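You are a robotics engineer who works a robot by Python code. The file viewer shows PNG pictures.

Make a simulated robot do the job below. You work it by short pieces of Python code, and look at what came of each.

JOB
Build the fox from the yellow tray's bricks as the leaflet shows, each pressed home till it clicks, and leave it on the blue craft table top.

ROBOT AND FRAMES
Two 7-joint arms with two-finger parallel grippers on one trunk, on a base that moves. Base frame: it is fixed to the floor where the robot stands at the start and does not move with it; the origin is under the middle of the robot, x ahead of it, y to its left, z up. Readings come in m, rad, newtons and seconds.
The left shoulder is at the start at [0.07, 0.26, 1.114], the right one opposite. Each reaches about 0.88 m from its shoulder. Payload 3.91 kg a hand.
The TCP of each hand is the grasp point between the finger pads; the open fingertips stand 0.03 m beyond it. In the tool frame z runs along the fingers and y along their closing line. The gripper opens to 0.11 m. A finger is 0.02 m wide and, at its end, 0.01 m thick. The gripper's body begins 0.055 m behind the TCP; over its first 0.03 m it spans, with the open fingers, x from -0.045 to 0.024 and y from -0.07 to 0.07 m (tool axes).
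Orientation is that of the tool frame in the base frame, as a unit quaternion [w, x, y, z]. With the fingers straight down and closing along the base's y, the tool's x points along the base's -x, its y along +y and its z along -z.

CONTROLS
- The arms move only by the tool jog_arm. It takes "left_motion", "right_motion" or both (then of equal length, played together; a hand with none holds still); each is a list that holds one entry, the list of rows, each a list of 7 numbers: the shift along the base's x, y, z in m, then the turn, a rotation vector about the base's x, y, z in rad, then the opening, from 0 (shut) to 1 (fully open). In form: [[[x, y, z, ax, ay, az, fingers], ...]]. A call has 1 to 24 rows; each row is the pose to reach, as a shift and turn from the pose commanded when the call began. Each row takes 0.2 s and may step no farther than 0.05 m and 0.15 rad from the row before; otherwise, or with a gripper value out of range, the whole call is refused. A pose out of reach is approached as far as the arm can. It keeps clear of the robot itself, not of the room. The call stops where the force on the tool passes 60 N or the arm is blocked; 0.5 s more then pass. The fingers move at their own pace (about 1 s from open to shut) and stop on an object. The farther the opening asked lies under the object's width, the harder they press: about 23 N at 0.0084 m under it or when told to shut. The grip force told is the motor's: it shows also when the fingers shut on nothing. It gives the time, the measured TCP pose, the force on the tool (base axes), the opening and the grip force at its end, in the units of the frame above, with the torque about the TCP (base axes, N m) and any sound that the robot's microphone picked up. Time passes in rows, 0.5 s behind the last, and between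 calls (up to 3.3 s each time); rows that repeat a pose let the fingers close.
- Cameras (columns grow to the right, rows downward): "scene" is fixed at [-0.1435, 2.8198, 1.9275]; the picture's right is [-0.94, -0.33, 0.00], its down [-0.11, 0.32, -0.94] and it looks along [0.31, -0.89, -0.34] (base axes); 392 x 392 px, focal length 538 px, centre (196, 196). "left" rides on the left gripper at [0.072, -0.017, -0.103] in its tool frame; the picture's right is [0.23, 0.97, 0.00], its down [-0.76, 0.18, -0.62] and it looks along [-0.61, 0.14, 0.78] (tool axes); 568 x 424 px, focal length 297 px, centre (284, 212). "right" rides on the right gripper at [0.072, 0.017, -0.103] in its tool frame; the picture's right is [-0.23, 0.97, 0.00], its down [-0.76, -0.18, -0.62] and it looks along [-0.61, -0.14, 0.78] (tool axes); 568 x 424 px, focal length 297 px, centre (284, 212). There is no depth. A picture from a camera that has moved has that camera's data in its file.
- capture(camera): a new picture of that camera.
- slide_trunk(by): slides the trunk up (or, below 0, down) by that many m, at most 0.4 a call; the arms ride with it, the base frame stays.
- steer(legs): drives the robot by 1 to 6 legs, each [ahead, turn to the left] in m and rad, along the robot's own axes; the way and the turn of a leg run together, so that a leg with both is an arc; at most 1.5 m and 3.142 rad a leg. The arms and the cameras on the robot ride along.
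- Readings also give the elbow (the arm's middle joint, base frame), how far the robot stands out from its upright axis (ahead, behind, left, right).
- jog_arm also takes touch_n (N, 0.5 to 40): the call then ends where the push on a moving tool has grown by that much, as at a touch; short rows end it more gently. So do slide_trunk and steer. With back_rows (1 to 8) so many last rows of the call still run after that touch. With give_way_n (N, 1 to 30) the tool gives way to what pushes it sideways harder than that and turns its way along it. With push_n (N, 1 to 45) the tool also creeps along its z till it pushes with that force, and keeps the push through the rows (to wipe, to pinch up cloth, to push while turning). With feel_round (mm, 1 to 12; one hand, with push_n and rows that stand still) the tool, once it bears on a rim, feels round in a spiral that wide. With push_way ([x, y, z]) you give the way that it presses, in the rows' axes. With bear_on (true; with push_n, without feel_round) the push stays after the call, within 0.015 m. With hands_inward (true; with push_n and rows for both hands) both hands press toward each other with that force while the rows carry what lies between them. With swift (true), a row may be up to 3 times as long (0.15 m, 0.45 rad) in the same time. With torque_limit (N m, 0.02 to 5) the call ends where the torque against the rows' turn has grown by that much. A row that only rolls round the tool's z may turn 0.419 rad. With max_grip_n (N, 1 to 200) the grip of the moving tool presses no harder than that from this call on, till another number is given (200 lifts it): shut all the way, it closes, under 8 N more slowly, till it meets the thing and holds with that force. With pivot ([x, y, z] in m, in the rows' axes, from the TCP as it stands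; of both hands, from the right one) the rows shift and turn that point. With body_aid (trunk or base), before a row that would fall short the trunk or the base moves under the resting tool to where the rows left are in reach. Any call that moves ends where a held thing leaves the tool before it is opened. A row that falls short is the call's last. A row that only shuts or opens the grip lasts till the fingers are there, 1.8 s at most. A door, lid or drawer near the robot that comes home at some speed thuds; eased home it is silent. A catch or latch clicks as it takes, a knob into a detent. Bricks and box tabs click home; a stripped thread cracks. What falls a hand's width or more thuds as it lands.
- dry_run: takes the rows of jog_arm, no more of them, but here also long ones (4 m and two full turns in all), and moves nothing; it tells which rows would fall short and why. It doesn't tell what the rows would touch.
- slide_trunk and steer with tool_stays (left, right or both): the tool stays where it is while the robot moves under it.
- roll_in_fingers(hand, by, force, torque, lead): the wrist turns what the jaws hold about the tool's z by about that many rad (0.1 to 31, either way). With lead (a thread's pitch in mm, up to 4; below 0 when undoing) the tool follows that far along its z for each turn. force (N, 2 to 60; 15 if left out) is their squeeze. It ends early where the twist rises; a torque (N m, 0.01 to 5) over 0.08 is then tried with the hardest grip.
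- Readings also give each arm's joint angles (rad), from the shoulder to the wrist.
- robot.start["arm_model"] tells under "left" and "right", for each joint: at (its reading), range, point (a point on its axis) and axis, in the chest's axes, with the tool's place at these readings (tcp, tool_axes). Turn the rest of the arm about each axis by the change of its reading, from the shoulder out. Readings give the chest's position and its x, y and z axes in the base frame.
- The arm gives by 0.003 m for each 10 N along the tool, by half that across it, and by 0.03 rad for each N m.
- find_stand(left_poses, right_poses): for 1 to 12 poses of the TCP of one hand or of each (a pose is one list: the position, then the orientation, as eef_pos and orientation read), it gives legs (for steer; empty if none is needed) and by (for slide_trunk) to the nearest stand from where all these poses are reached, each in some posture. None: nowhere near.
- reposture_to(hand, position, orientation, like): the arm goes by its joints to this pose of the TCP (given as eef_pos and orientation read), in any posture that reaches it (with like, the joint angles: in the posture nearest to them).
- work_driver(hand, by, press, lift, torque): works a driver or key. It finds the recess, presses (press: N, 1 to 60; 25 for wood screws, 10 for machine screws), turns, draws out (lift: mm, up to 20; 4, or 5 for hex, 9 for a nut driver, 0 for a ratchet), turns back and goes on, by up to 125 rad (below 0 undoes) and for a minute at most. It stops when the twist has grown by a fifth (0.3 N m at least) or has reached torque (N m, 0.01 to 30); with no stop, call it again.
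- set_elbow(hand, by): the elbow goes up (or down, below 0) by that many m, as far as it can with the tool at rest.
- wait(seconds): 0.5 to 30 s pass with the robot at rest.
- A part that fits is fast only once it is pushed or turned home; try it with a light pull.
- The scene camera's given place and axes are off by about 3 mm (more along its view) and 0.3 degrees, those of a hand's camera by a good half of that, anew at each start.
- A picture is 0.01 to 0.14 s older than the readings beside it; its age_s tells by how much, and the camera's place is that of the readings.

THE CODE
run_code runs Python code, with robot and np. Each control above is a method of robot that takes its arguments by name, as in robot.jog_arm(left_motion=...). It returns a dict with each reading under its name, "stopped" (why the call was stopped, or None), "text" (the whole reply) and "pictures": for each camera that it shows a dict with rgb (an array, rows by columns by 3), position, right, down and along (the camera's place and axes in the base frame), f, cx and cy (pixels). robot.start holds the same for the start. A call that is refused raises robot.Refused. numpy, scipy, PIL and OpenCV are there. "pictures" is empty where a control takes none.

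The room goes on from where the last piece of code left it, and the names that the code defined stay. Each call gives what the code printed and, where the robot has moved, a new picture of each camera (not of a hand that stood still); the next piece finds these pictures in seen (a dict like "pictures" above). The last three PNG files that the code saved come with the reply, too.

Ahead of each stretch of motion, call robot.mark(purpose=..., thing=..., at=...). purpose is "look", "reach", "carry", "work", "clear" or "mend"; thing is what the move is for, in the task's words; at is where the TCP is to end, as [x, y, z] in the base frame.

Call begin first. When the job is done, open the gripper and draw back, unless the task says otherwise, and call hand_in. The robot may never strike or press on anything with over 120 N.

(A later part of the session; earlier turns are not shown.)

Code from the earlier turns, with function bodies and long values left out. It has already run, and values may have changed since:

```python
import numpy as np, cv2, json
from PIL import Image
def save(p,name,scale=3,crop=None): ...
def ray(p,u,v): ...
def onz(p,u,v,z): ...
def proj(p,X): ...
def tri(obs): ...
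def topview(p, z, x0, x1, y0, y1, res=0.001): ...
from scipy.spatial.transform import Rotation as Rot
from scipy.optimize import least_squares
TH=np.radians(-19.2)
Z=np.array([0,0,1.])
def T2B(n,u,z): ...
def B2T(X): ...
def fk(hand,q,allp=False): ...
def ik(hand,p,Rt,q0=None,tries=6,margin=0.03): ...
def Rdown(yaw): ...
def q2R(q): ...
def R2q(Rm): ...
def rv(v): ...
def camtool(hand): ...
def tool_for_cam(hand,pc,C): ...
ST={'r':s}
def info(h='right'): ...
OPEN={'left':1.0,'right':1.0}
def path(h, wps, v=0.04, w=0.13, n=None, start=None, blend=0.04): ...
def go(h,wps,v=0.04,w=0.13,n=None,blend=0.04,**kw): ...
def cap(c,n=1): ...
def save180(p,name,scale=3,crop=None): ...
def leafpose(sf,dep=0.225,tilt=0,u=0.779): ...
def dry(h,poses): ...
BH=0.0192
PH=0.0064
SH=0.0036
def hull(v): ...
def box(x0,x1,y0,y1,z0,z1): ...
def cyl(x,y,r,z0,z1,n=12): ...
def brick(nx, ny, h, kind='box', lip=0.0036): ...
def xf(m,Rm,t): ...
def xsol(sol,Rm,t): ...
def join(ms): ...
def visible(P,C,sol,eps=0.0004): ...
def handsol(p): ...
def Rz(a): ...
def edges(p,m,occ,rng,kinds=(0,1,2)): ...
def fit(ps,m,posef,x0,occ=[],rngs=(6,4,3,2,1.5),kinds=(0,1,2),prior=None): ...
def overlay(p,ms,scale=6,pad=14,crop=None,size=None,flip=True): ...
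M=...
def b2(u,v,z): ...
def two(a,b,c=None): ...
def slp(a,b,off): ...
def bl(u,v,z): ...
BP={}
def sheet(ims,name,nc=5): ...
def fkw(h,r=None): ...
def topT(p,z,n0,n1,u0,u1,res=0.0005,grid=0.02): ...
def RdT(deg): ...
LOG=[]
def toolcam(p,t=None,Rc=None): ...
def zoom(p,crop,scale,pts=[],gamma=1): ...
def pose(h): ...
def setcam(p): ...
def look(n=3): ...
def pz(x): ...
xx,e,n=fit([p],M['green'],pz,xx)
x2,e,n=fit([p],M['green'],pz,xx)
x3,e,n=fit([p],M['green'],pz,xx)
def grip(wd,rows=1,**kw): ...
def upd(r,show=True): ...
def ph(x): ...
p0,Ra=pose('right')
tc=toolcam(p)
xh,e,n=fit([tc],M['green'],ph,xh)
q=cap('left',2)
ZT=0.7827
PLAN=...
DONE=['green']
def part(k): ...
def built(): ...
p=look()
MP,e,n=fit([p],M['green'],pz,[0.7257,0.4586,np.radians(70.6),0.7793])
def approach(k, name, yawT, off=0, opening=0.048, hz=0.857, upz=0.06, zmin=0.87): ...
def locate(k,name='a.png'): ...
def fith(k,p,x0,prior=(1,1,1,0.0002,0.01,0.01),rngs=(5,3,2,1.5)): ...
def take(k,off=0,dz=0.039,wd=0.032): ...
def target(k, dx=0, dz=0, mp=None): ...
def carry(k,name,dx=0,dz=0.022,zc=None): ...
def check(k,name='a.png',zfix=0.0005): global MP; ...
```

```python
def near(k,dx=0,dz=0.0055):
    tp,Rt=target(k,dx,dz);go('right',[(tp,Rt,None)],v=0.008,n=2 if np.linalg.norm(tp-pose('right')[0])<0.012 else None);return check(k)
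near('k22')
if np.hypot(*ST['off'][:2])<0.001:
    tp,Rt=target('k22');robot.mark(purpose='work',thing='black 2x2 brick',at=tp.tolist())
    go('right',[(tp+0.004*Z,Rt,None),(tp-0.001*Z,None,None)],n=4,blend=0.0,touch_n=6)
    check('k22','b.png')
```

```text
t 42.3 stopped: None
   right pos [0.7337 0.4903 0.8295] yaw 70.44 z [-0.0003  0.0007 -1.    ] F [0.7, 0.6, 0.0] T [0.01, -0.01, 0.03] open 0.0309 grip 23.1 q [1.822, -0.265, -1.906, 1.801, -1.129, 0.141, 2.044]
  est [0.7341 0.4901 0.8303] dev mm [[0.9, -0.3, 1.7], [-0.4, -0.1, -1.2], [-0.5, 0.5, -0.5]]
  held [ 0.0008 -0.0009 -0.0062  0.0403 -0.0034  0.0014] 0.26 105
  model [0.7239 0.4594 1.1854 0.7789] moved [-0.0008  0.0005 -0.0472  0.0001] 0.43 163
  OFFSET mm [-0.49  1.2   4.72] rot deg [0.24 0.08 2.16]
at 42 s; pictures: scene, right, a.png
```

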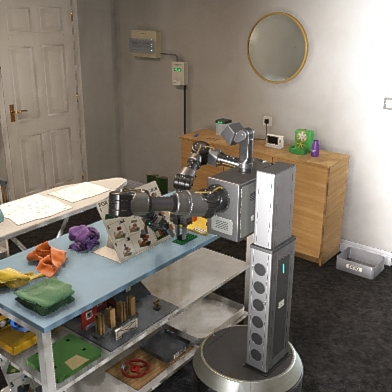

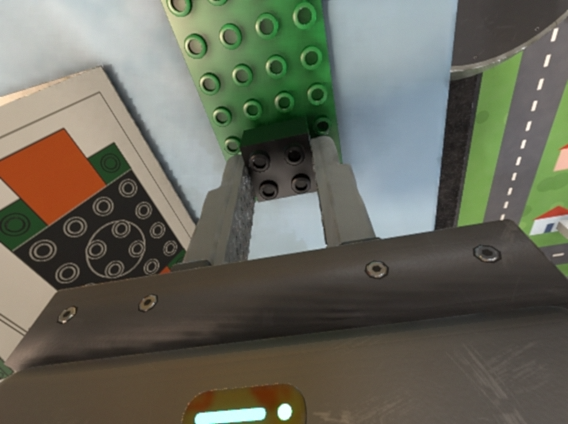

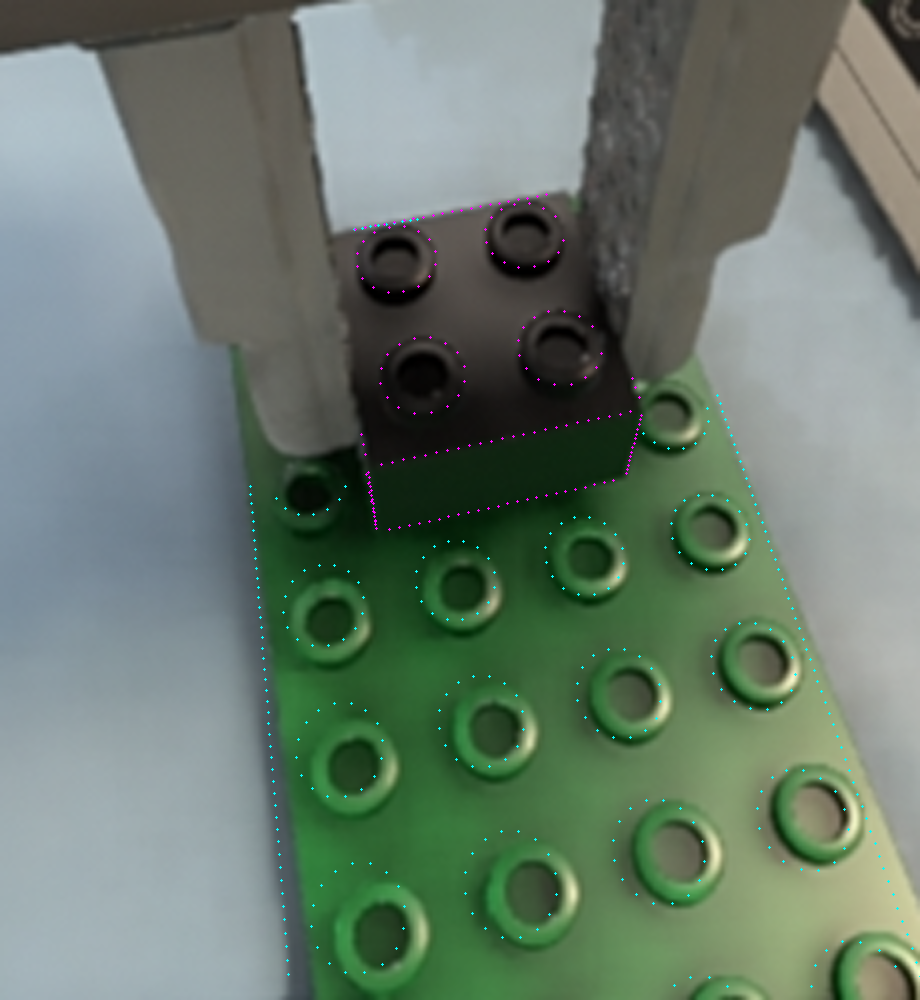

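```python
def ring(m,r,z,n=16):
    a=np.arange(n)*2*np.pi/n;c=np.c_[np.cos(a),np.sin(a),0*a];t=np.c_[-np.sin(a),np.cos(a),0*a]
    return np.vstack([s_+r*c+[0,0,z-SH] for s_ in m['studs']]),np.vstack([t]*len(m['studs']))
for p,x in((LOG[1],xx),(LOG[2],x2),(LOG[3],x3),(LOG[6],np.array([0.7258,0.4586,1.2337,0.7794]))):
    x,e,n=fit([p],M['green'],pz,x,rngs=(2,1.5),kinds=(0,));out=[]
    for r0,z0 in((0.0028,0.003),(0.0048,0.0)):
        y=np.array([r0,z0])
        for it in range(3):
            P_,T_=ring(M['green'],*y);m=dict(M['green'],P=P_,T=T_,K=np.ones(len(P_),int),sol=[] if z0 else [cyl(a,b,0.0044,PH,PH+SH) for a,b,c in M['green']['studs']])
            i,q,nr,w=edges(p,xf(m,*pz(x)),[],1.5)
            y=least_squares(lambda y:((proj(p,ring(M['green'],y[0],y[1] if z0 else 0)[0][i]@pz(x)[0].T+pz(x)[1])-q)*nr).sum(1)*w,y,loss='soft_l1',f_scale=0.1,x_scale=1e-3).x
        out.append(y*1000)
    print(x,e,out)
```

```text
[ 0.7175 -0.1219 -0.2068  0.7827] 0.14074140037449154 [array([2.8071, 4.0241]), array([4.5086, 0.    ])]
[ 0.7176 -0.1214 -0.2053  0.7827] 0.1231120283376074 [array([2.8331, 4.1088]), array([4.4336, 0.    ])]
[ 0.7182 -0.1214 -0.2061  0.7827] 0.14891334283653215 [array([2.8267, 4.0398]), array([4.4558, 0.    ])]
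[0.7258 0.4585 1.2334 0.7794] 0.23910991709309073 [array([2.8087, 3.9175]), array([4.6058, 0.    ])]
at 42 s; pictures: none, as the robot has not moved
```

```python
for k,m in M.items():
    P_,T_=ring(m,0.00282,0.0040,14);keep=m['K']!=1
    m.update(P=np.vstack([m['P'][keep],P_]),T=np.vstack([m['T'][keep],T_]),K=np.r_[m['K'][keep],np.ones(len(P_),int)])
def grow(sol,d): return [e-[0,0,0,d] for e in sol]
def score(p,m,occ):
    i,q,nr,w=edges(p,m,occ,1.5);r=((proj(p,m['P'][i])-q)*nr).sum(1);return float((w*np.exp(-0.5*(r/0.5)**2)).sum())
def fitmodel(p,x0,occ=[],zfix=0.0005):
    B=built();res=[]
    for d,rg in(((0,0),(3,2,1.5)),((0,0),(6,4,3,2,1.5)),((.0015,0),(3,2,1.5)),((-.0015,0),(3,2,1.5)),((0,.0015),(3,2,1.5)),((0,-.0015),(3,2,1.5))):
        x,e,n=fit([p],B,pz,np.array(x0)+[d[0],d[1],0,0],occ=occ,rngs=rg,prior=[1,1,0.02,zfix]);res.append((score(p,xf(B,*pz(x)),occ),x,e,n))
    print('  scores',[round(r[0]) for r in res]);return max(res,key=lambda r:r[0])[1:]
def check(k,name='a.png',zfix=0.0005,hp=(1,1,1,0.0002,0.01,0.01)):
    global MP
    p=look();xh=ST['xh']=fith(k,p,ST['xh'],prior=hp,rngs=(3,2,1.5))
    Rh,th=ph(xh);hw=xf(M[k],p['Rt']@Rh,p['tcp']+p['Rt']@th)
    x,e,n=fitmodel(p,MP,grow(hw['sol'],0.001),zfix);print('  model',x,'moved',x-MP,round(e,2),n);MP=x
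    Rm,t=pz(MP);d=Rm.T@(p['tcp']+p['Rt']@th-t)-[PLAN[k][0],0,PLAN[k][1]]
    rr=Rot.from_matrix(Rm.T@p['Rt']@Rh@Rz(-PLAN[k][2])).as_rotvec()
    print('  OFFSET mm',np.round(d*1000,2),'rot deg',np.round(np.degrees(rr),2));ST['off']=d;ST['rot']=np.degrees(rr)
    Image.fromarray(overlay(p,[xf(built(),Rm,t),hw],scale=4,crop=(170,0,400,250))).save(name);return p
MP=np.array([0.7247,0.4589,1.2326,0.7788]);check('k22')
```

```text
est [0.7341 0.4901 0.8303] dev mm [[0.9, -0.3, 1.7], [-0.4, -0.1, -1.2], [-0.5, 0.5, -0.5]]
  held [ 0.0008 -0.0008 -0.0052  0.0403 -0.0039 -0.    ] 0.24 102
  scores [119, 118, 119, 44, 81, 119]
  model [0.7245 0.4582 1.2305 0.7785] moved [-0.0002 -0.0007 -0.0021 -0.0003] 0.29 276
  OFFSET mm [0.45 0.75 5.14] rot deg [ 0.27 -0.01 -0.37]
at 42 s; pictures: a.png
```

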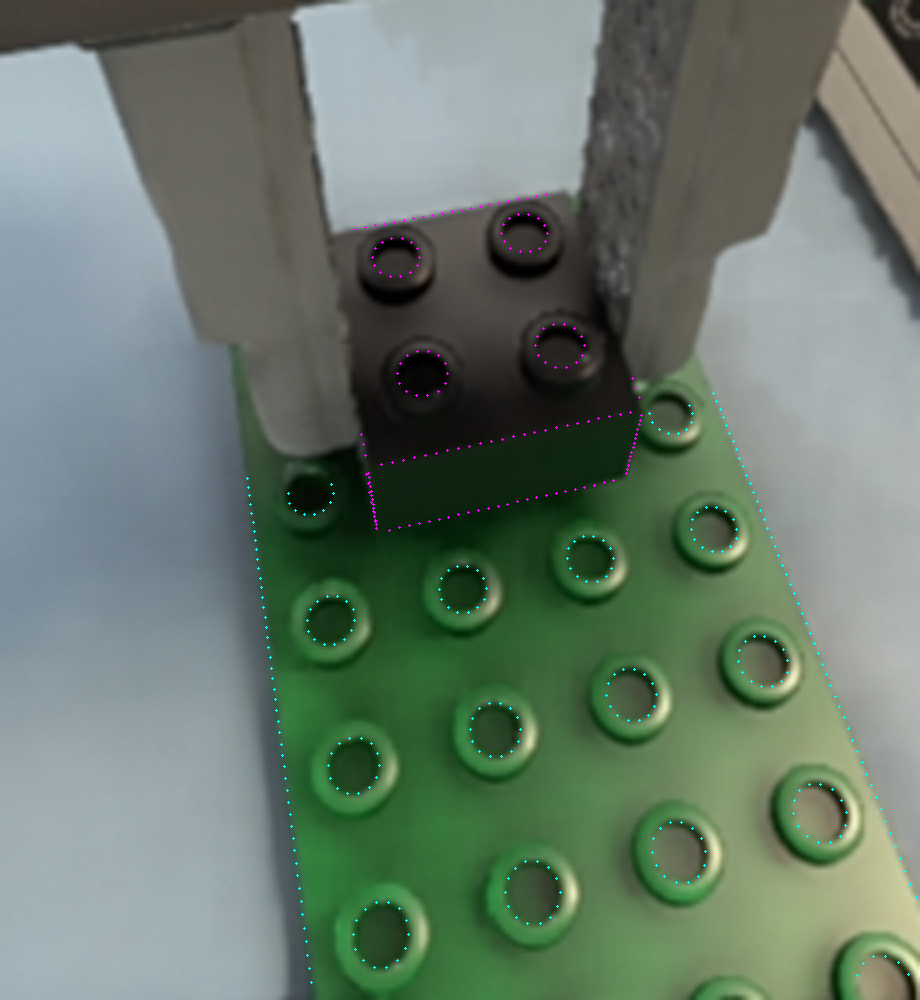

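```python
def rel(rows,**kw):
    r=upd(robot.jog_arm(right_motion=[[[float(a) for a in d]+[0,0,0,OPEN['right']] for d in rows]],**kw));info();return r
d=-Rz(MP[2])@ST['off'];robot.mark(purpose='work',thing='black 2x2 brick',at=target('k22')[0].tolist())
rel([[d[0],d[1],-0.0005],[d[0],d[1],-0.002],[d[0],d[1],-0.004],[d[0],d[1],-0.006]],touch_n=6)
check('k22')
```

```text
t 43.3 stopped: None
   right pos [0.7344 0.4896 0.8279] yaw 70.45 z [ 0.0015  0.0019 -1.    ] F [-0.4, -2.2, 4.9] T [0.01, -0.08, 0.03] open 0.0309 grip 23.5 q [1.815, -0.264, -1.911, 1.799, -1.127, 0.133, 2.04]
  est [0.7346 0.4894 0.8282] dev mm [[0.4, -0.4, 0.8], [0.2, -0.2, 0.5], [-0.6, 0.6, -1.2]]
  held [ 0.0003 -0.0015 -0.0574  0.0403 -0.0033 -0.0009] 0.3 74
  scores [124, 124, 124, 49, 124, 95]
  model [0.7247 0.459  1.2315 0.7787] moved [0.0002 0.0007 0.001  0.0002] 0.29 278
  OFFSET mm [-0.28 -0.8   2.83] rot deg [ 0.16 -0.16 -3.39]
at 43 s; pictures: scene, a.png
```

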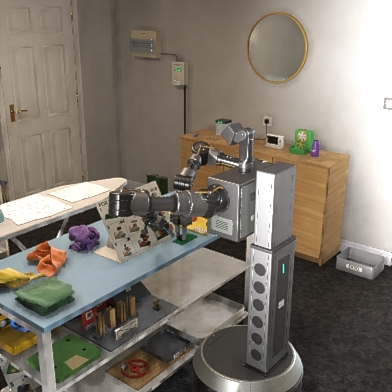

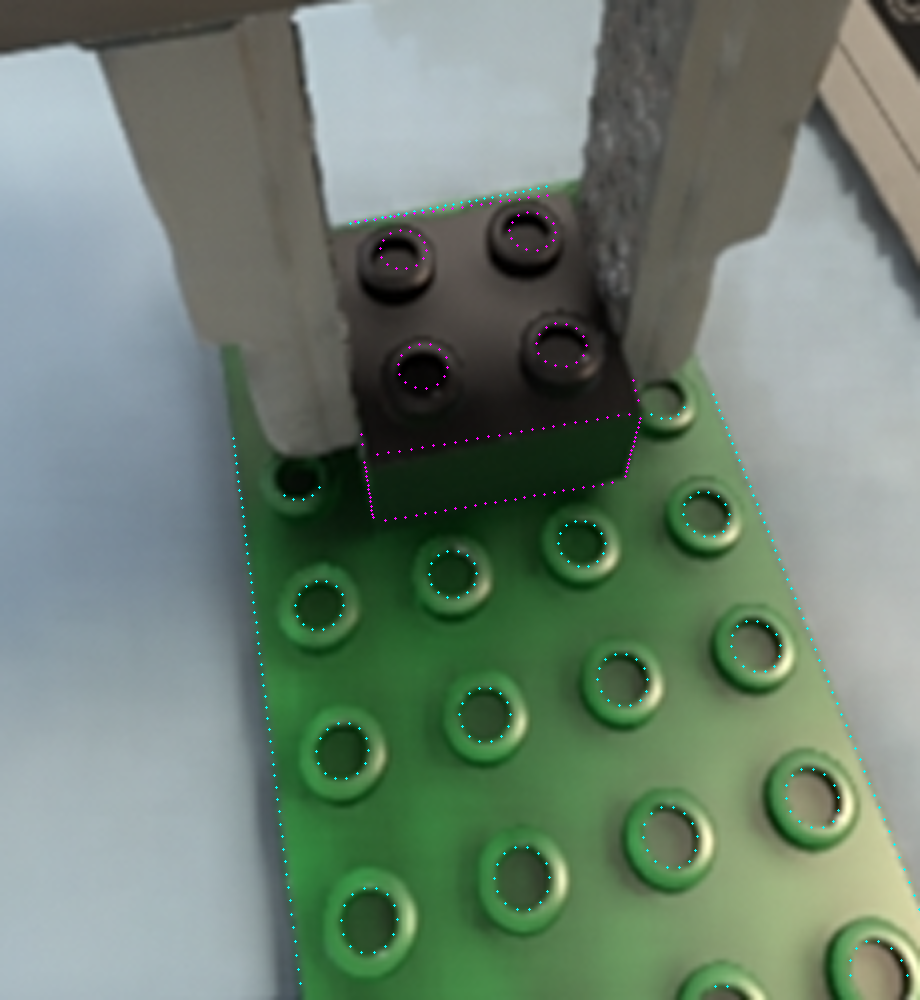

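```python
ST['xh']=np.array([0.0008,-0.0009,-0.002,0.0403,-0.003,0])
HP=(0.001,0.0001,0.002,0.0002,0.003,0.005)
r=rel([[0,0,0]]*4,push_n=22)
check('k22',hp=HP)
```

```text
t 44.3 stopped: None
   right pos [0.7345 0.4896 0.8282] yaw 70.45 z [ 0.0029  0.0017 -1.    ] F [0.4, -3.3, 23.1] T [-0.02, -0.01, 0.0] open 0.0309 grip 23.4 q [1.813, -0.264, -1.911, 1.796, -1.129, 0.131, 2.037]
  est [0.7347 0.4891 0.8285] dev mm [[0.3, -1.1, 0.6], [0.0, 0.1, 0.0], [-0.3, 1.0, -0.7]]
  held [ 0.0007 -0.0009 -0.0021  0.0403 -0.0031 -0.0005] 0.27 77
  scores [121, 121, 121, 45, 121, 88]
  model [0.7248 0.4587 1.233  0.7791] moved [ 0.0001 -0.0002  0.0015  0.0004] 0.3 278
  OFFSET mm [-0.78 -0.25  2.7 ] rot deg [ 0.02 -0.14 -0.32]
at 44 s; pictures: scene, a.png
```

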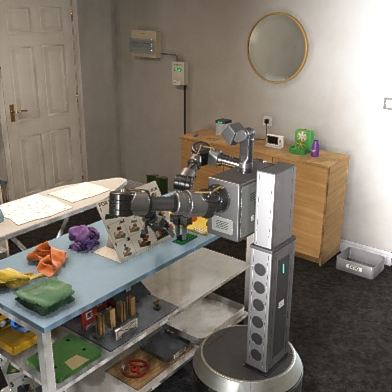

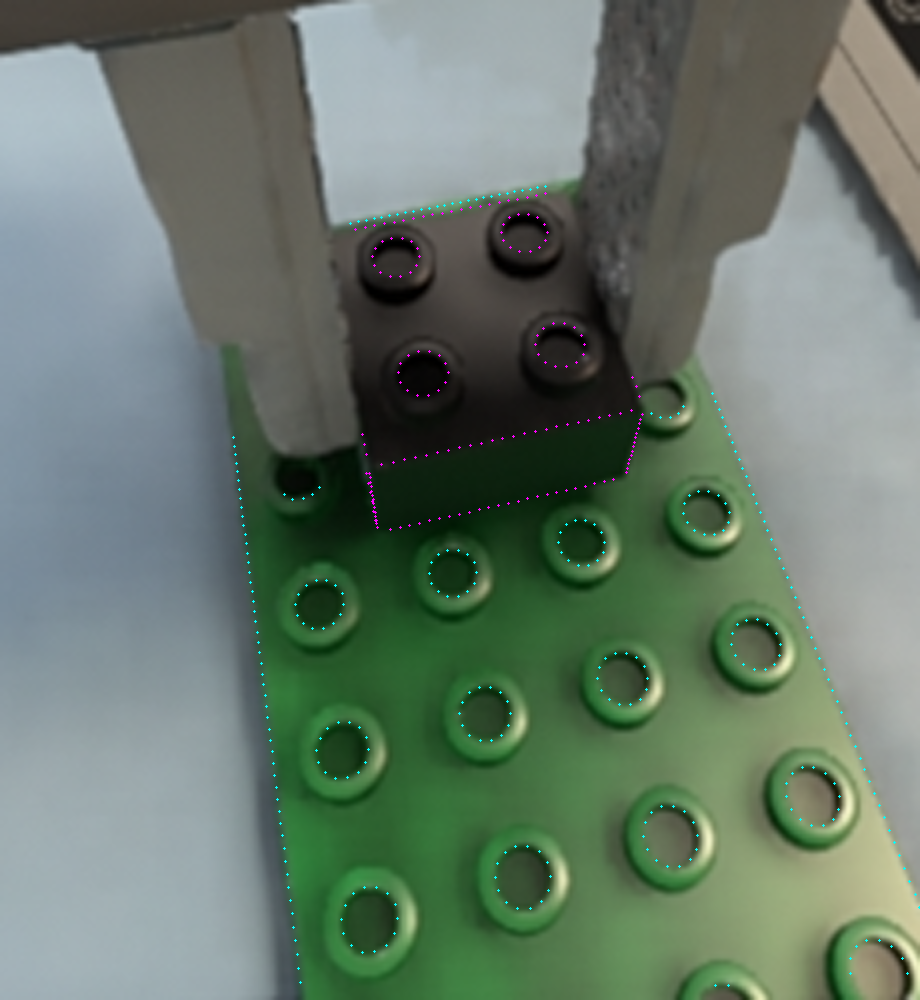

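```python
q=cap('left',3);save180(q,'b.png',9,(220,90,340,190))
r=rel([[0,0,0]]*2,push_n=30,feel_round=2)
check('k22',hp=HP)
q=cap('left',3);save180(q,'c.png',9,(220,90,340,190))
```

```text
t 61.1 stopped: stopped in row 2 (right hand): it sank and bears again, or is held from two sides; the commanded pose is now the measured one
  >> the right tool went since the first touch: [0.0023, 0.0005, -0.0061]
  >> heard: click
   right pos [0.7366 0.4894 0.8218] yaw 70.46 z [-0.0003 -0.0069 -1.    ] F [0.9, 0.6, 1.8] T [0.03, 0.01, 0.01] open 0.0309 grip 23.3 q [1.775, -0.262, -1.887, 1.78, -1.18, 0.112, 2.019]
  est [0.7367 0.4892 0.8228] dev mm [[0.4, -0.3, 2.0], [-0.1, 1.0, -0.3], [-0.2, -0.7, -1.7]]
  held [ 0.0004 -0.0009 -0.002   0.0403 -0.0033 -0.0005] 0.48 95
  scores [71, 60, 141, 67, 39, 141]
  model [0.726  0.457  1.2211 0.7796] moved [ 0.0012 -0.0017 -0.0119  0.0005] 0.27 298
  OFFSET mm [ 1.31 -0.11 -3.48] rot deg [0.06 0.3  0.41]
at 61 s; pictures: scene, right, b.png, a.png, c.png
```

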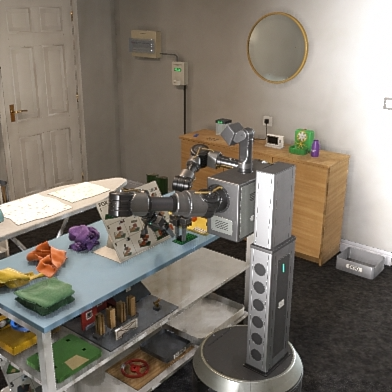

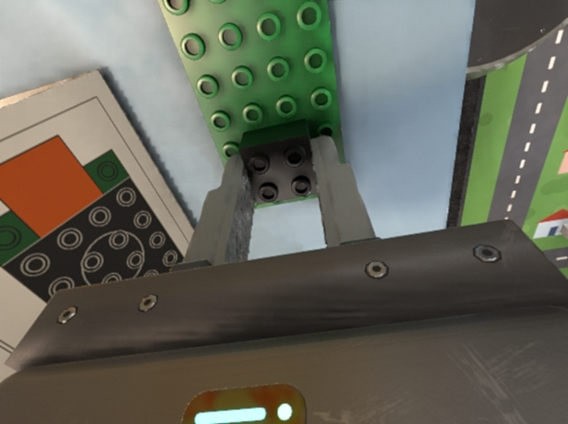

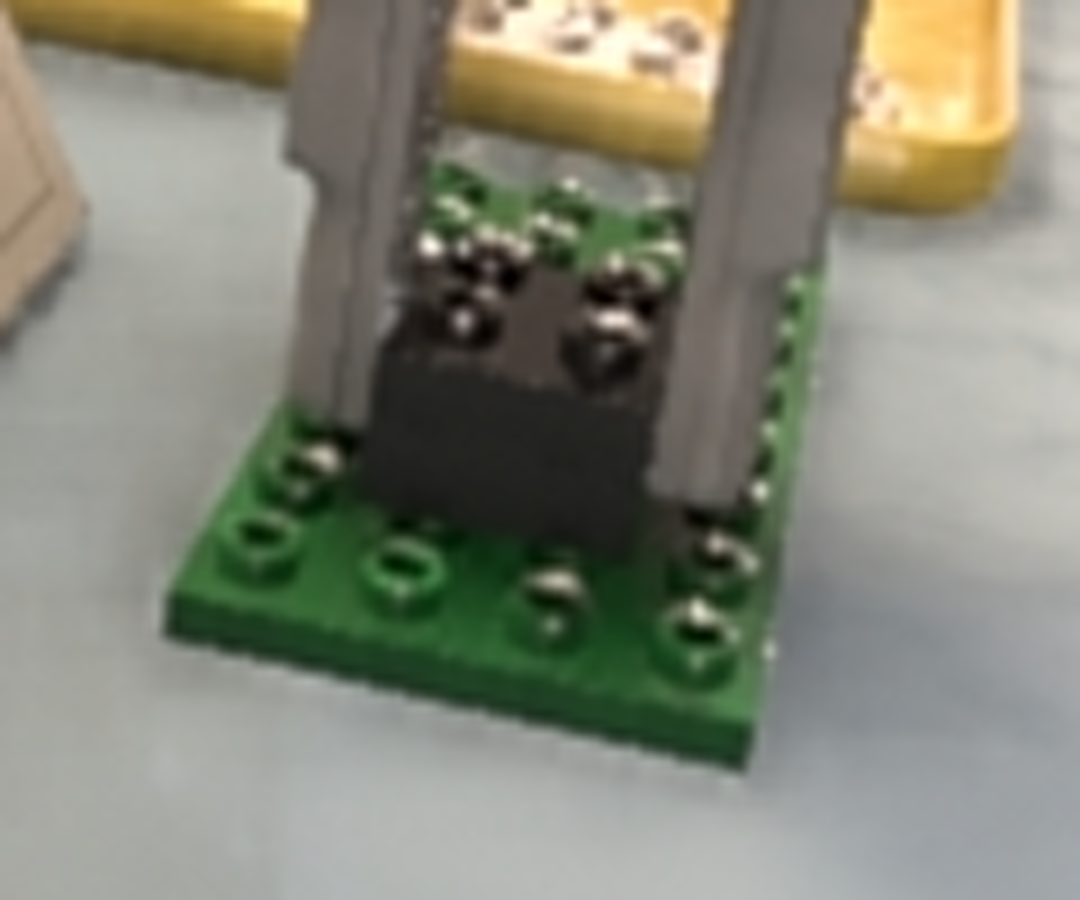

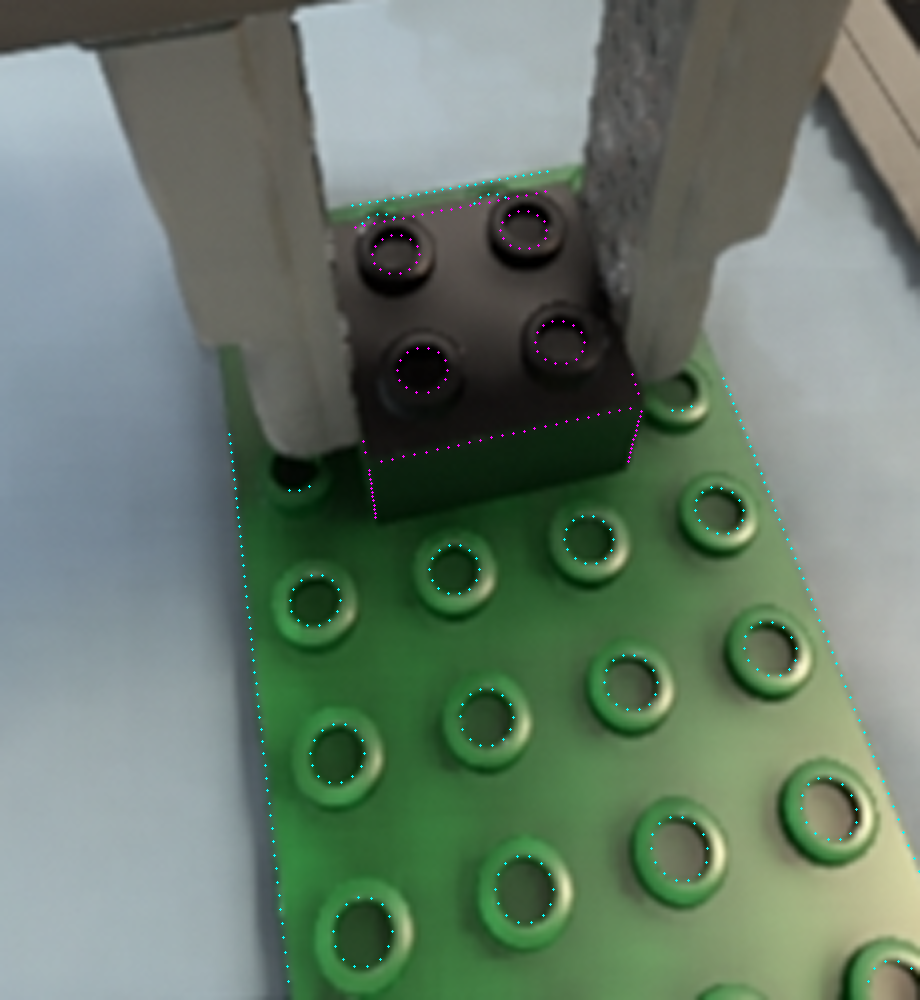

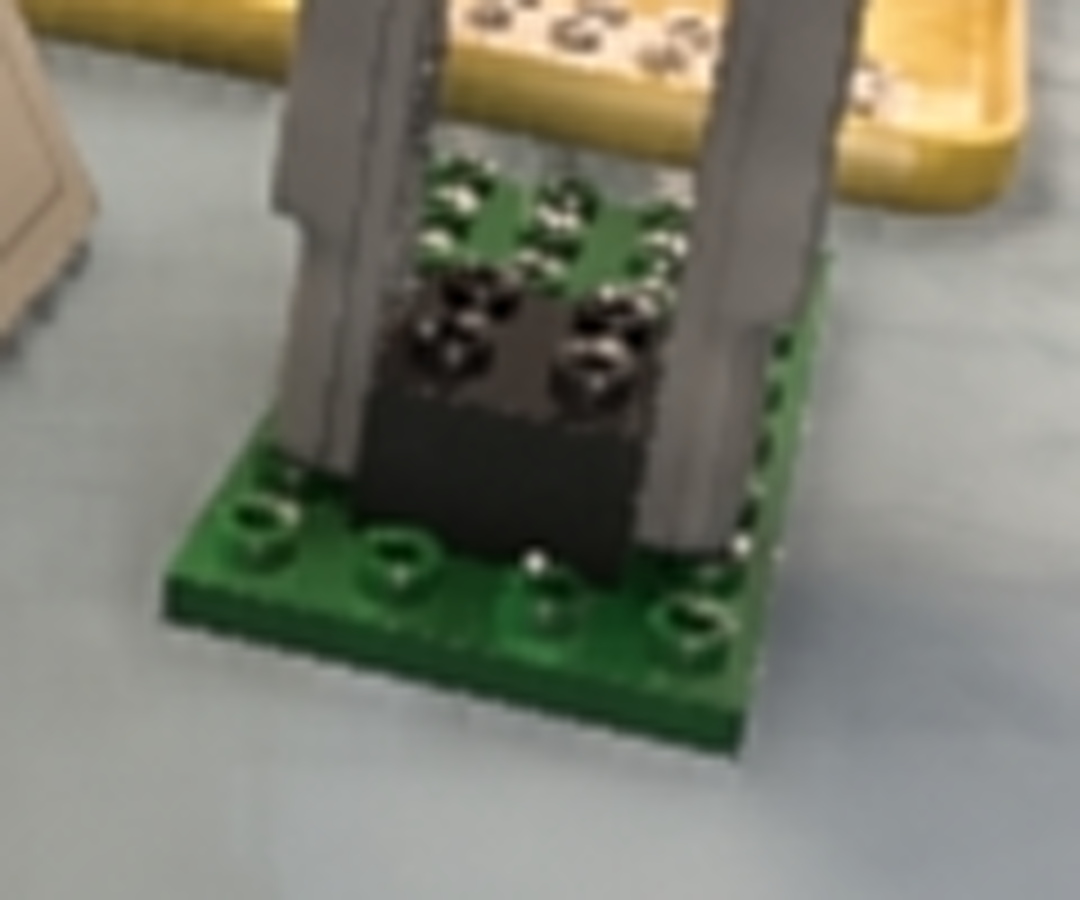

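```python
p=LOG[-1]
for z0 in(0.036,0.038):
    xh=fith('k22',p,[0.0015,-0.0009,-0.002,z0,0,0],prior=(1,0.0003,0.005,0.01,0.01,0.03),rngs=(2,1.5,1.5))
    Rm,t=pz(MP);print(Rm.T@(p['tcp']+p['Rt']@ph(xh)[1]-t)-[0.032,0,PH])
for z0 in(0.039,0.042): fith('k22',ST['pick'],[0.0008,-0.0009,-0.002,z0,0,0],prior=(1,0.0003,0.005,0.01,0.01,0.03),rngs=(2,1.5,1.5))
DONE=['green','k22']
im=overlay(p,[xf(built(),*pz(MP))],scale=8,crop=(210,90,350,220));Image.fromarray((255*(im/255.)**0.6).astype(np.uint8)).save('a.png')
```

```text
held [ 0.0009 -0.0008 -0.0026  0.0379 -0.0011 -0.0072] 0.23 109
[ 0.0009 -0.     -0.0011]
  held [ 0.0008 -0.0008 -0.0026  0.038  -0.0011 -0.0066] 0.25 110
[ 0.0009 -0.     -0.0012]
  held [ 0.0006 -0.001  -0.0018  0.0406 -0.0023 -0.0001] 0.26 153
  held [ 0.0006 -0.001  -0.0018  0.0406 -0.0023  0.0002] 0.26 151
at 61 s; pictures: a.png
```

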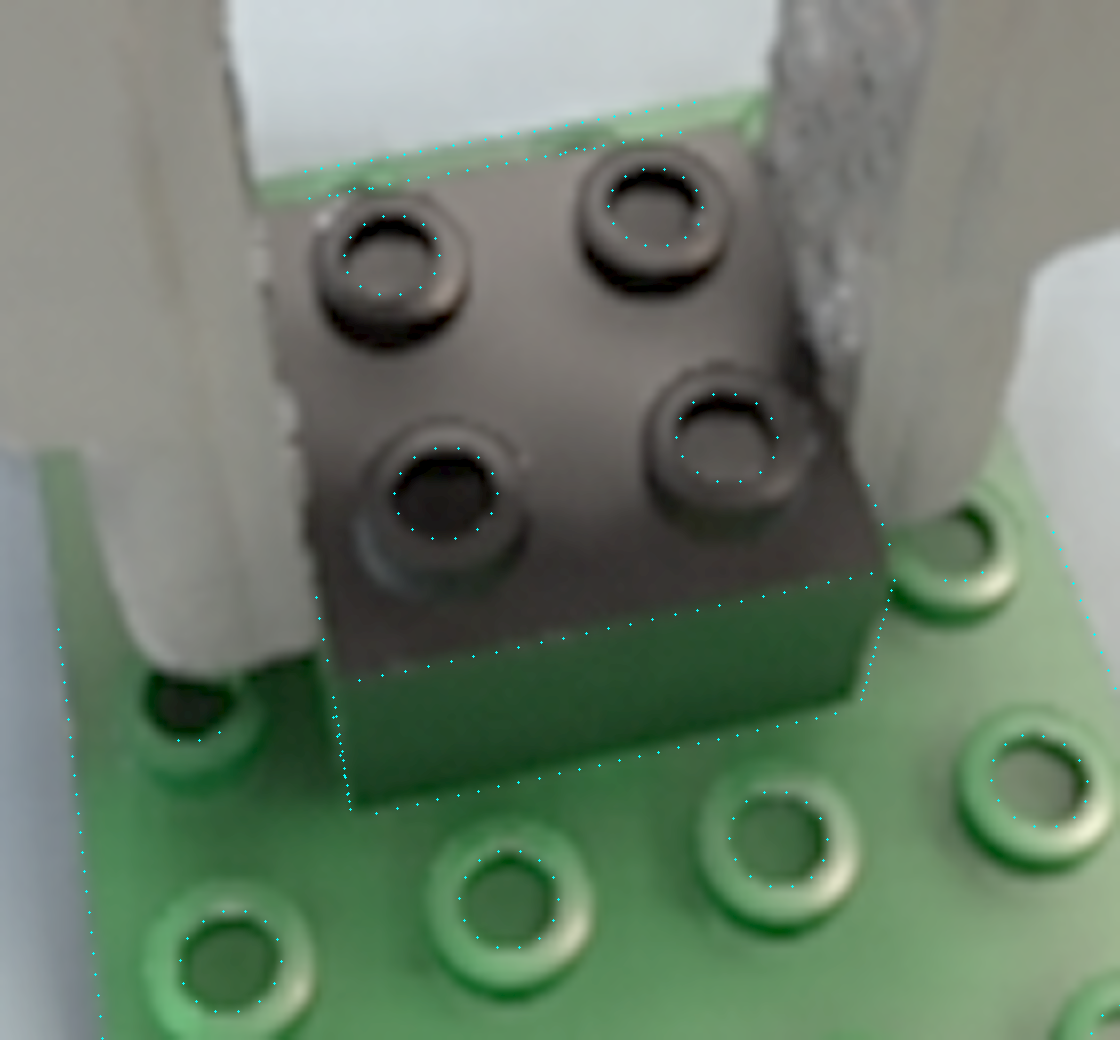

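```python
def relpose(k,d): return rv([d[4],d[5],0])@Rz(PLAN[k][2]+d[3]),np.array([PLAN[k][0],0,PLAN[k][1]])+d[:3]
def pz6(x): return rv([x[4],x[5],0])@Rz(x[2]),np.array([x[0],x[1],x[3]])
def inmodel(p,Rm,t):
    q=dict(p,position=Rm.T@(p['position']-t),right=Rm.T@p['right'],down=Rm.T@p['down'],along=Rm.T@p['along'],tcp=Rm.T@(p['tcp']-t),Rt=Rm.T@p['Rt']);return q
LOFF=np.zeros(4)
def stereo(k,d0=None,p=None,q=None,show=True,tilt=0.004):
    # offset of brick k from its place in the model, from both hand cameras
    global LOFF
    p=LOG[-1] if p is None else p;q=cap('left',5) if q is None else q;ST['q']=q
    d=np.r_[ST['off'],np.radians(ST['rot'])[[2,0,1]]] if d0 is None else np.array(d0,float)
    B=built();Rm,t=pz(MP);occ=grow(xf(xf(M[k],*relpose(k,d)),Rm,t)['sol'],0.001)+handsol(p);res=[]
    for dd in([0,0,0,0],[.0015,0,0,0],[-.0015,0,0,0],[0,0,0,.0015],[0,0,0,-.0015]):
        x,e,n=fit([q],B,pz6,np.r_[MP+LOFF+dd,0,0],occ=occ,rngs=(3,2,1.5),kinds=(0,2),prior=[0.003,0.003,0.003,0.003,0.003,0.003]);res.append((score(q,xf(B,*pz6(x)),occ),x,e,n))
    sc,xl,e,n=max(res,key=lambda r:r[0]);print('  left model',xl-np.r_[MP,0,0],round(e,2),n);LOFF=0.5*(LOFF+xl[:4]-MP)
    pm=inmodel(p,Rm,t);qm=inmodel(q,*pz6(xl));occ=grow(B['sol'],-0.0005)+grow(handsol(pm)[1:],-0.0015)
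    d,e,n=fit([pm,qm],M[k],lambda d:relpose(k,d),d,occ=occ,rngs=(2.5,2,1.5),prior=[0.003,0.003,0.003,0.004,tilt,tilt])
    print('  STEREO mm',np.round(d[:3]*1000,2),'yaw,roll,pitch deg',np.round(np.degrees(d[3:]),2),round(e,2),n);ST['d']=d
    if show:
        hm=xf(M[k],*relpose(k,d));ims=[]
        for c,w in((pm,75),(qm,55)):
            u,v=proj(c,relpose(k,d)[1]).astype(int);ims.append(overlay(c,[B,hm],crop=(u-w,max(0,v-w),u+w,v+w),size=800))
        sheet(ims,'a.png',2)
    return d
DONE=['green'];stereo('k22',[0.0005,0,-0.0005,0,0,0]);stereo('k22',[-0.0005,0,0.001,0,0,0])
```

```text
left model [ 0.0009 -0.0042  0.0015 -0.0015 -0.001   0.0008] 0.23 274
  STEREO mm [0.25 0.3  0.05] yaw,roll,pitch deg [ 0.    0.04 -0.02] 0.28 225
  left model [ 0.0009 -0.0044  0.0021 -0.0016 -0.0012  0.0008] 0.22 274
  STEREO mm [0.17 0.3  0.18] yaw,roll,pitch deg [-0.    0.04 -0.02] 0.31 231
at 61 s; pictures: a.png
```

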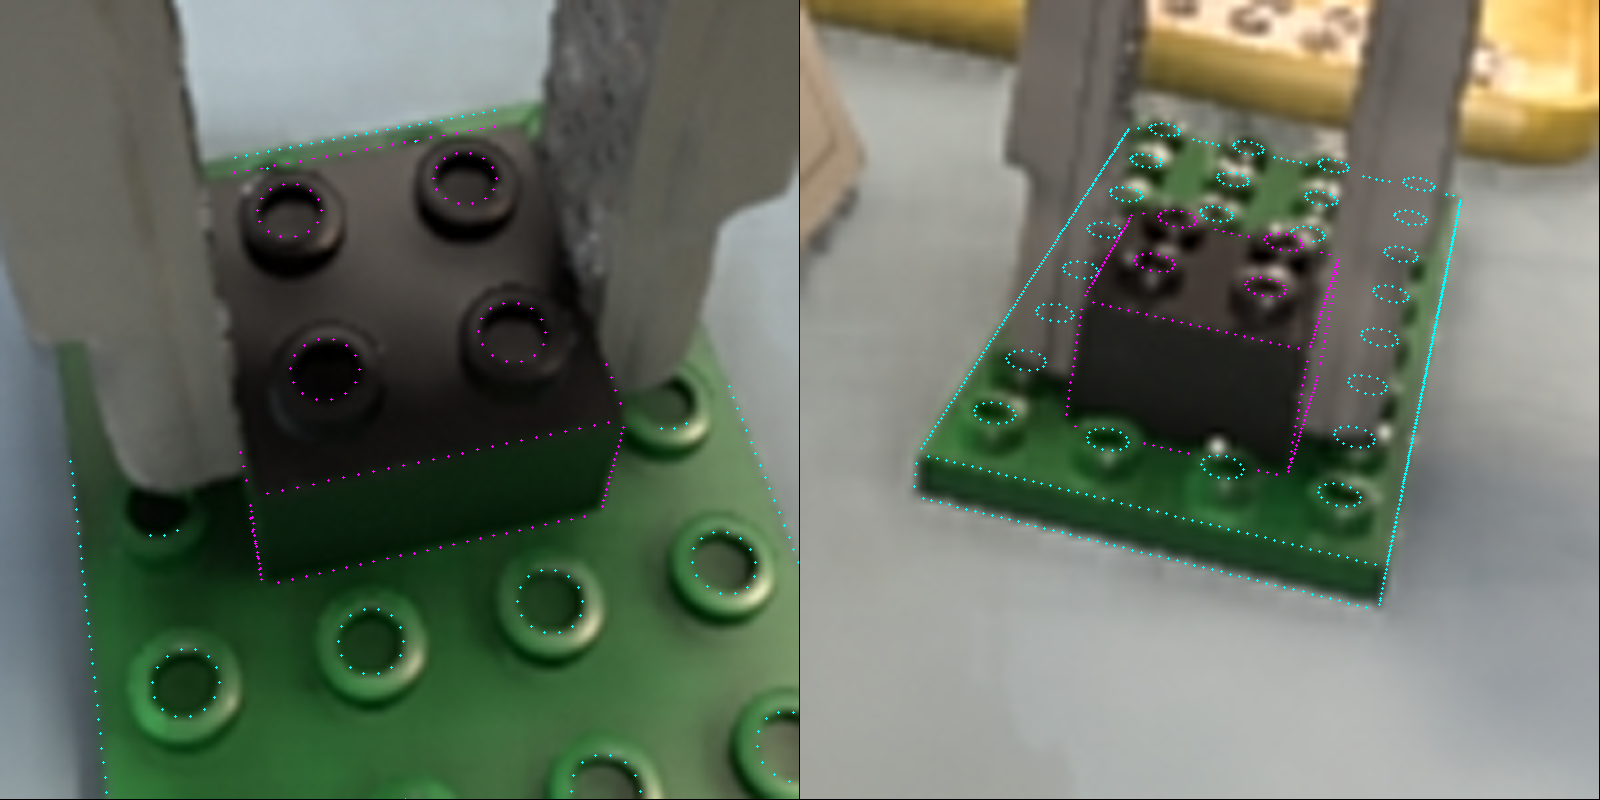

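```python
def release(k,name,wd=0.044):
    global MP
    robot.mark(purpose='clear',thing=name,at=(pose('right')[0]+0.05*Z).tolist())
    grip(wd)
    if k not in DONE: DONE.append(k)
    p=look();x,e,n=fitmodel(p,MP);print('  model',x,'moved',x-MP,round(e,2),n);MP=x
release('k22','black 2x2 brick')
approach('o23','orange 2x3 brick',10)
```

```text
t 61.8 stopped: None
   right pos [0.7357 0.4905 0.8214] yaw 70.53 z [-0.0015 -0.005  -1.    ] F [0.2, -0.8, -0.6] T [0.0, 0.03, 0.0] open 0.0445 grip 0.0 q [1.772, -0.264, -1.888, 1.777, -1.178, 0.112, 2.016]
  est [0.736  0.4899 0.8224] dev mm [[0.7, -1.1, 1.9], [0.2, 0.2, -0.3], [-0.8, 0.9, -1.6]]
  scores [90, 220, 96, 221, 81, 58]
  model [0.724  0.4584 1.236  0.7797] moved [-0.002   0.0014  0.0149  0.0001] 0.32 511
 t 65.8 stopped: None
   right pos [0.7786 0.21   0.8556] yaw -11.97 z [-0.0039 -0.0017 -1.    ] F [-1.0, -0.3, 0.1] T [0.01, 0.03, 0.0] open 0.0477 grip 0.1 q [1.826, 0.387, -1.953, 1.822, -1.241, 0.154, 2.841]
  est [0.779  0.2095 0.8563] dev mm [[0.7, -0.8, 1.4], [-0.2, 0.4, 0.0], [-0.5, 0.5, -1.4]]
  brick [ 0.7758  0.2096 -0.2275  0.7816] moved [-0.0029  0.0003 -0.0194 -0.0011] 0.23 299
at 66 s; pictures: scene, right, a.png
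```

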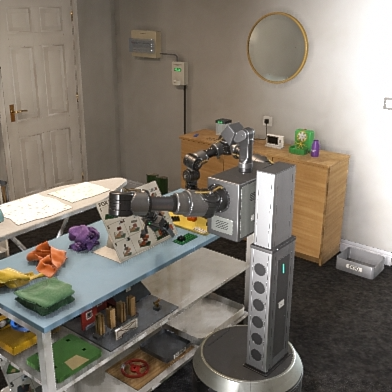

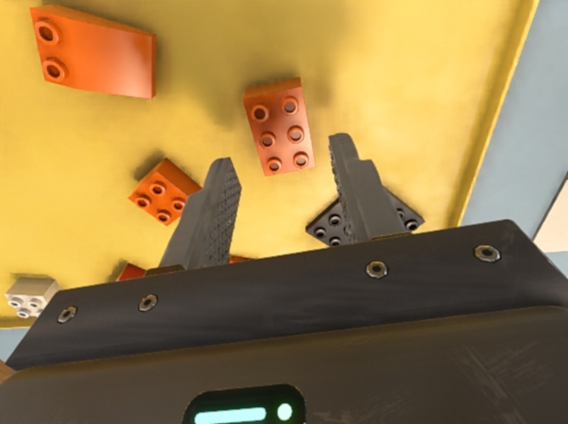

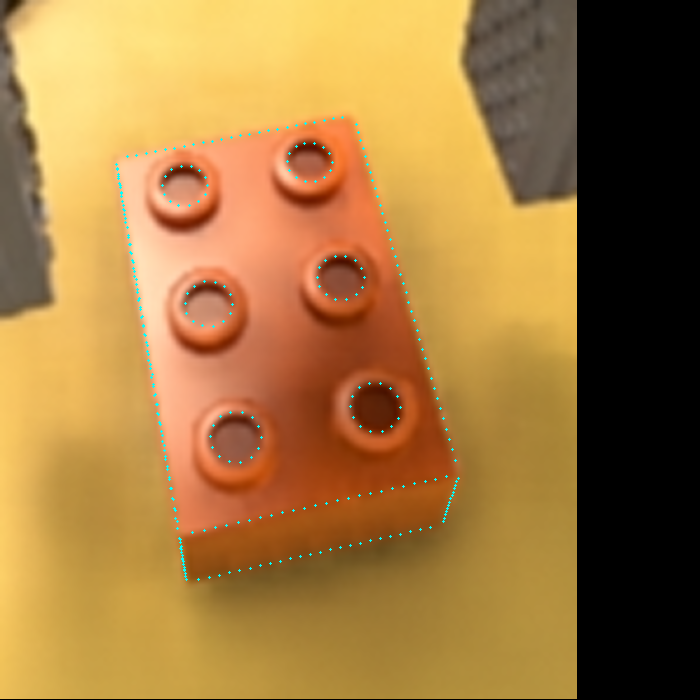

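```python
def fith(k,p,x0,prior=(0.003,0.0002,0.003,0.0003,0.003,0.006),rngs=(4,3,2,1.5)):
    xh,e,n=fit([toolcam(p)],M[k],ph,x0,rngs=rngs,prior=prior);print('  held',xh,round(e,2),n);return xh
check.__defaults__=('a.png',0.0005,HP)
if take('o23',dz=0.041):
    carry('o23','orange 2x3 brick',dx=-0.005,dz=0.013);stereo('o23')
```

```text
t 66.9 stopped: None
   right pos [0.7755 0.2099 0.8226] yaw -13.04 z [ 0.0029  0.003  -1.    ] F [0.6, -0.1, 0.6] T [0.01, 0.02, 0.02] open 0.0477 grip 0.1 q [1.759, 0.391, -1.967, 1.817, -1.211, 0.082, 2.85]
 t 67.6 stopped: None
   right pos [0.7756 0.2097 0.8229] yaw -13.09 z [ 0.0024  0.0035 -1.    ] F [-0.1, -0.3, -0.1] T [0.02, 0.01, 0.0] open 0.0307 grip 22.7 q [1.759, 0.391, -1.967, 1.815, -1.211, 0.084, 2.85]
  est [0.7758 0.2096 0.8233] dev mm [[0.4, -0.3, 0.7], [-0.2, -0.3, 0.1], [-0.2, 0.6, -0.9]]
  held [ 0.0011 -0.0006 -0.0011  0.0406  0.0002  0.0014] 0.3 206
  gripped True
 t 71.1 stopped: None
   right pos [0.7188 0.449  0.839 ] yaw 71.07 z [ 0.0034  0.0036 -1.    ] F [-0.2, -0.9, 0.4] T [-0.01, -0.01, 0.01] open 0.0307 grip 23.4 q [1.831, -0.15, -1.895, 1.948, -1.141, 0.099, 2.054]
  est [0.7191 0.4485 0.8393] dev mm [[0.6, -0.9, 0.7], [-0.3, 0.1, -1.2], [-0.3, 0.9, 0.5]]
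  held [ 0.0011 -0.0005 -0.002   0.0404  0.0005  0.0003] 0.29 207
  scores [183, 183, 183, 75, 112, 150]
  model [0.7242 0.4579 1.2387 0.7792] moved [ 0.0003 -0.0005  0.0027 -0.0005] 0.27 377
  OFFSET mm [-3.5   1.12 13.32] rot deg [-0.13 -0.24 -0.07]
  left model [ 0.0018 -0.0036  0.0043 -0.0013 -0.0006  0.0001] 0.22 421
  STEREO mm [-3.8   1.18 13.97] yaw,roll,pitch deg [-0.27 -0.11 -0.21] 0.28 365
at 71 s; pictures: scene, right, a.png
```

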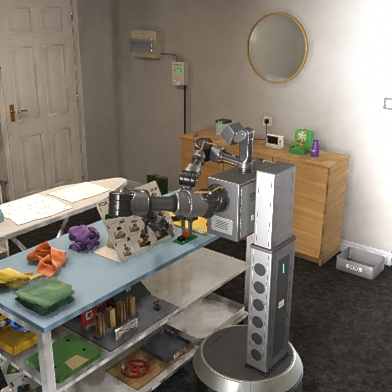

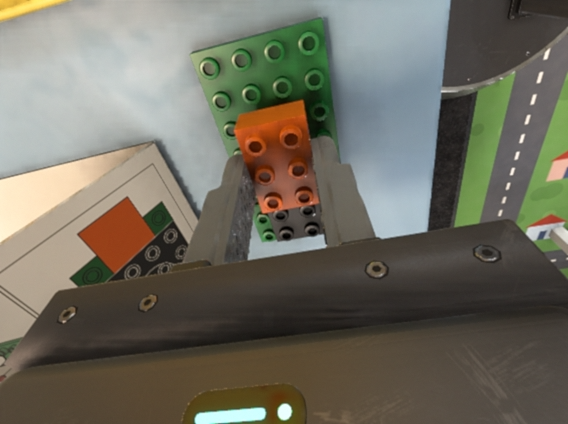

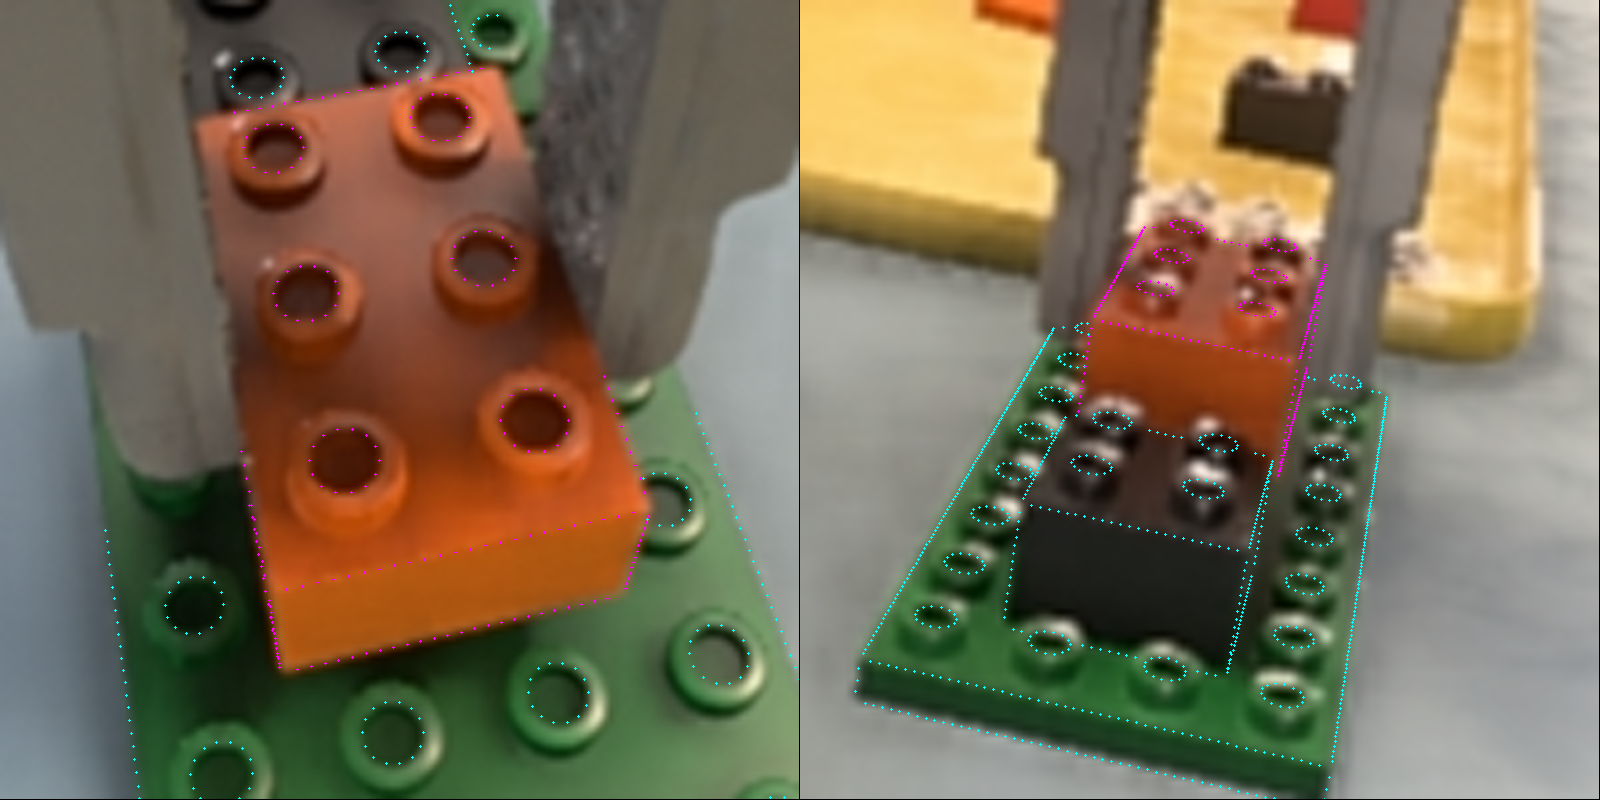

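```python
def both(k,**kw):
    check(k,'b.png');d=stereo(k,**kw);return fuse()
def fuse():
    d=ST['d'].copy();d[1]=0.7*ST['off'][1]+0.3*d[1];d[0]-=0.0001;ST['e']=d;print('  ERR mm',np.round(d[:3]*1000,2),np.round(np.degrees(d[3:]),2));return d
def adjust(dz=0.0055,dx=0,rot=True,**kw):
    e=ST['e'];Rm=Rz(MP[2]);sh=Rm@(np.array([dx,0,dz])-e[:3]);r=-np.array([e[4],e[5],e[3]])
    r=Rm@np.where(abs(r)>0.004,r,0)*rot
    p0,Ra=pose('right');arm=Ra@ph(ST['xh'])[1];sh=sh-(rv(r)@arm-arm)
    n=max(1,int(np.ceil(np.linalg.norm(sh)/0.005)))
    rows=[[float(a) for a in np.r_[sh,r]*(i+1)/n]+[OPEN['right']] for i in range(n)]
    upd(robot.jog_arm(right_motion=[rows],**kw));info()
fuse();adjust(0.006);both('o23')
```

```text
ERR mm [-3.9   1.14 13.97] [-0.27 -0.11 -0.21]
 t 71.9 stopped: None
   right pos [0.7221 0.4517 0.8315] yaw 70.96 z [ 0.0023  0.003  -1.    ] F [0.5, -0.5, 0.1] T [-0.02, 0.0, -0.03] open 0.0307 grip 23.1 q [1.813, -0.162, -1.908, 1.923, -1.14, 0.089, 2.044]
  est [0.7223 0.451  0.8317] dev mm [[0.6, -1.4, 0.4], [-0.4, 0.6, -0.1], [-0.1, 0.8, -0.3]]
  held [ 0.0012 -0.0005 -0.0027  0.0403  0.0005 -0.001 ] 0.26 212
  scores [173, 170, 173, 85, 171, 146]
  model [0.7246 0.4573 1.2382 0.7796] moved [ 0.0004 -0.0006 -0.0006  0.0005] 0.26 361
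  OFFSET mm [ 0.23 -0.49  5.38] rot deg [-0.1  -0.25 -0.14]
  left model [ 0.0016 -0.0028  0.0045 -0.0018 -0.0004  0.0004] 0.24 382
  STEREO mm [ 0.1  -0.48  5.7 ] yaw,roll,pitch deg [-0.26 -0.1  -0.24] 0.27 343
  ERR mm [-0.   -0.48  5.7 ] [-0.26 -0.1  -0.24]
at 72 s; pictures: scene, right, b.png, a.png
```

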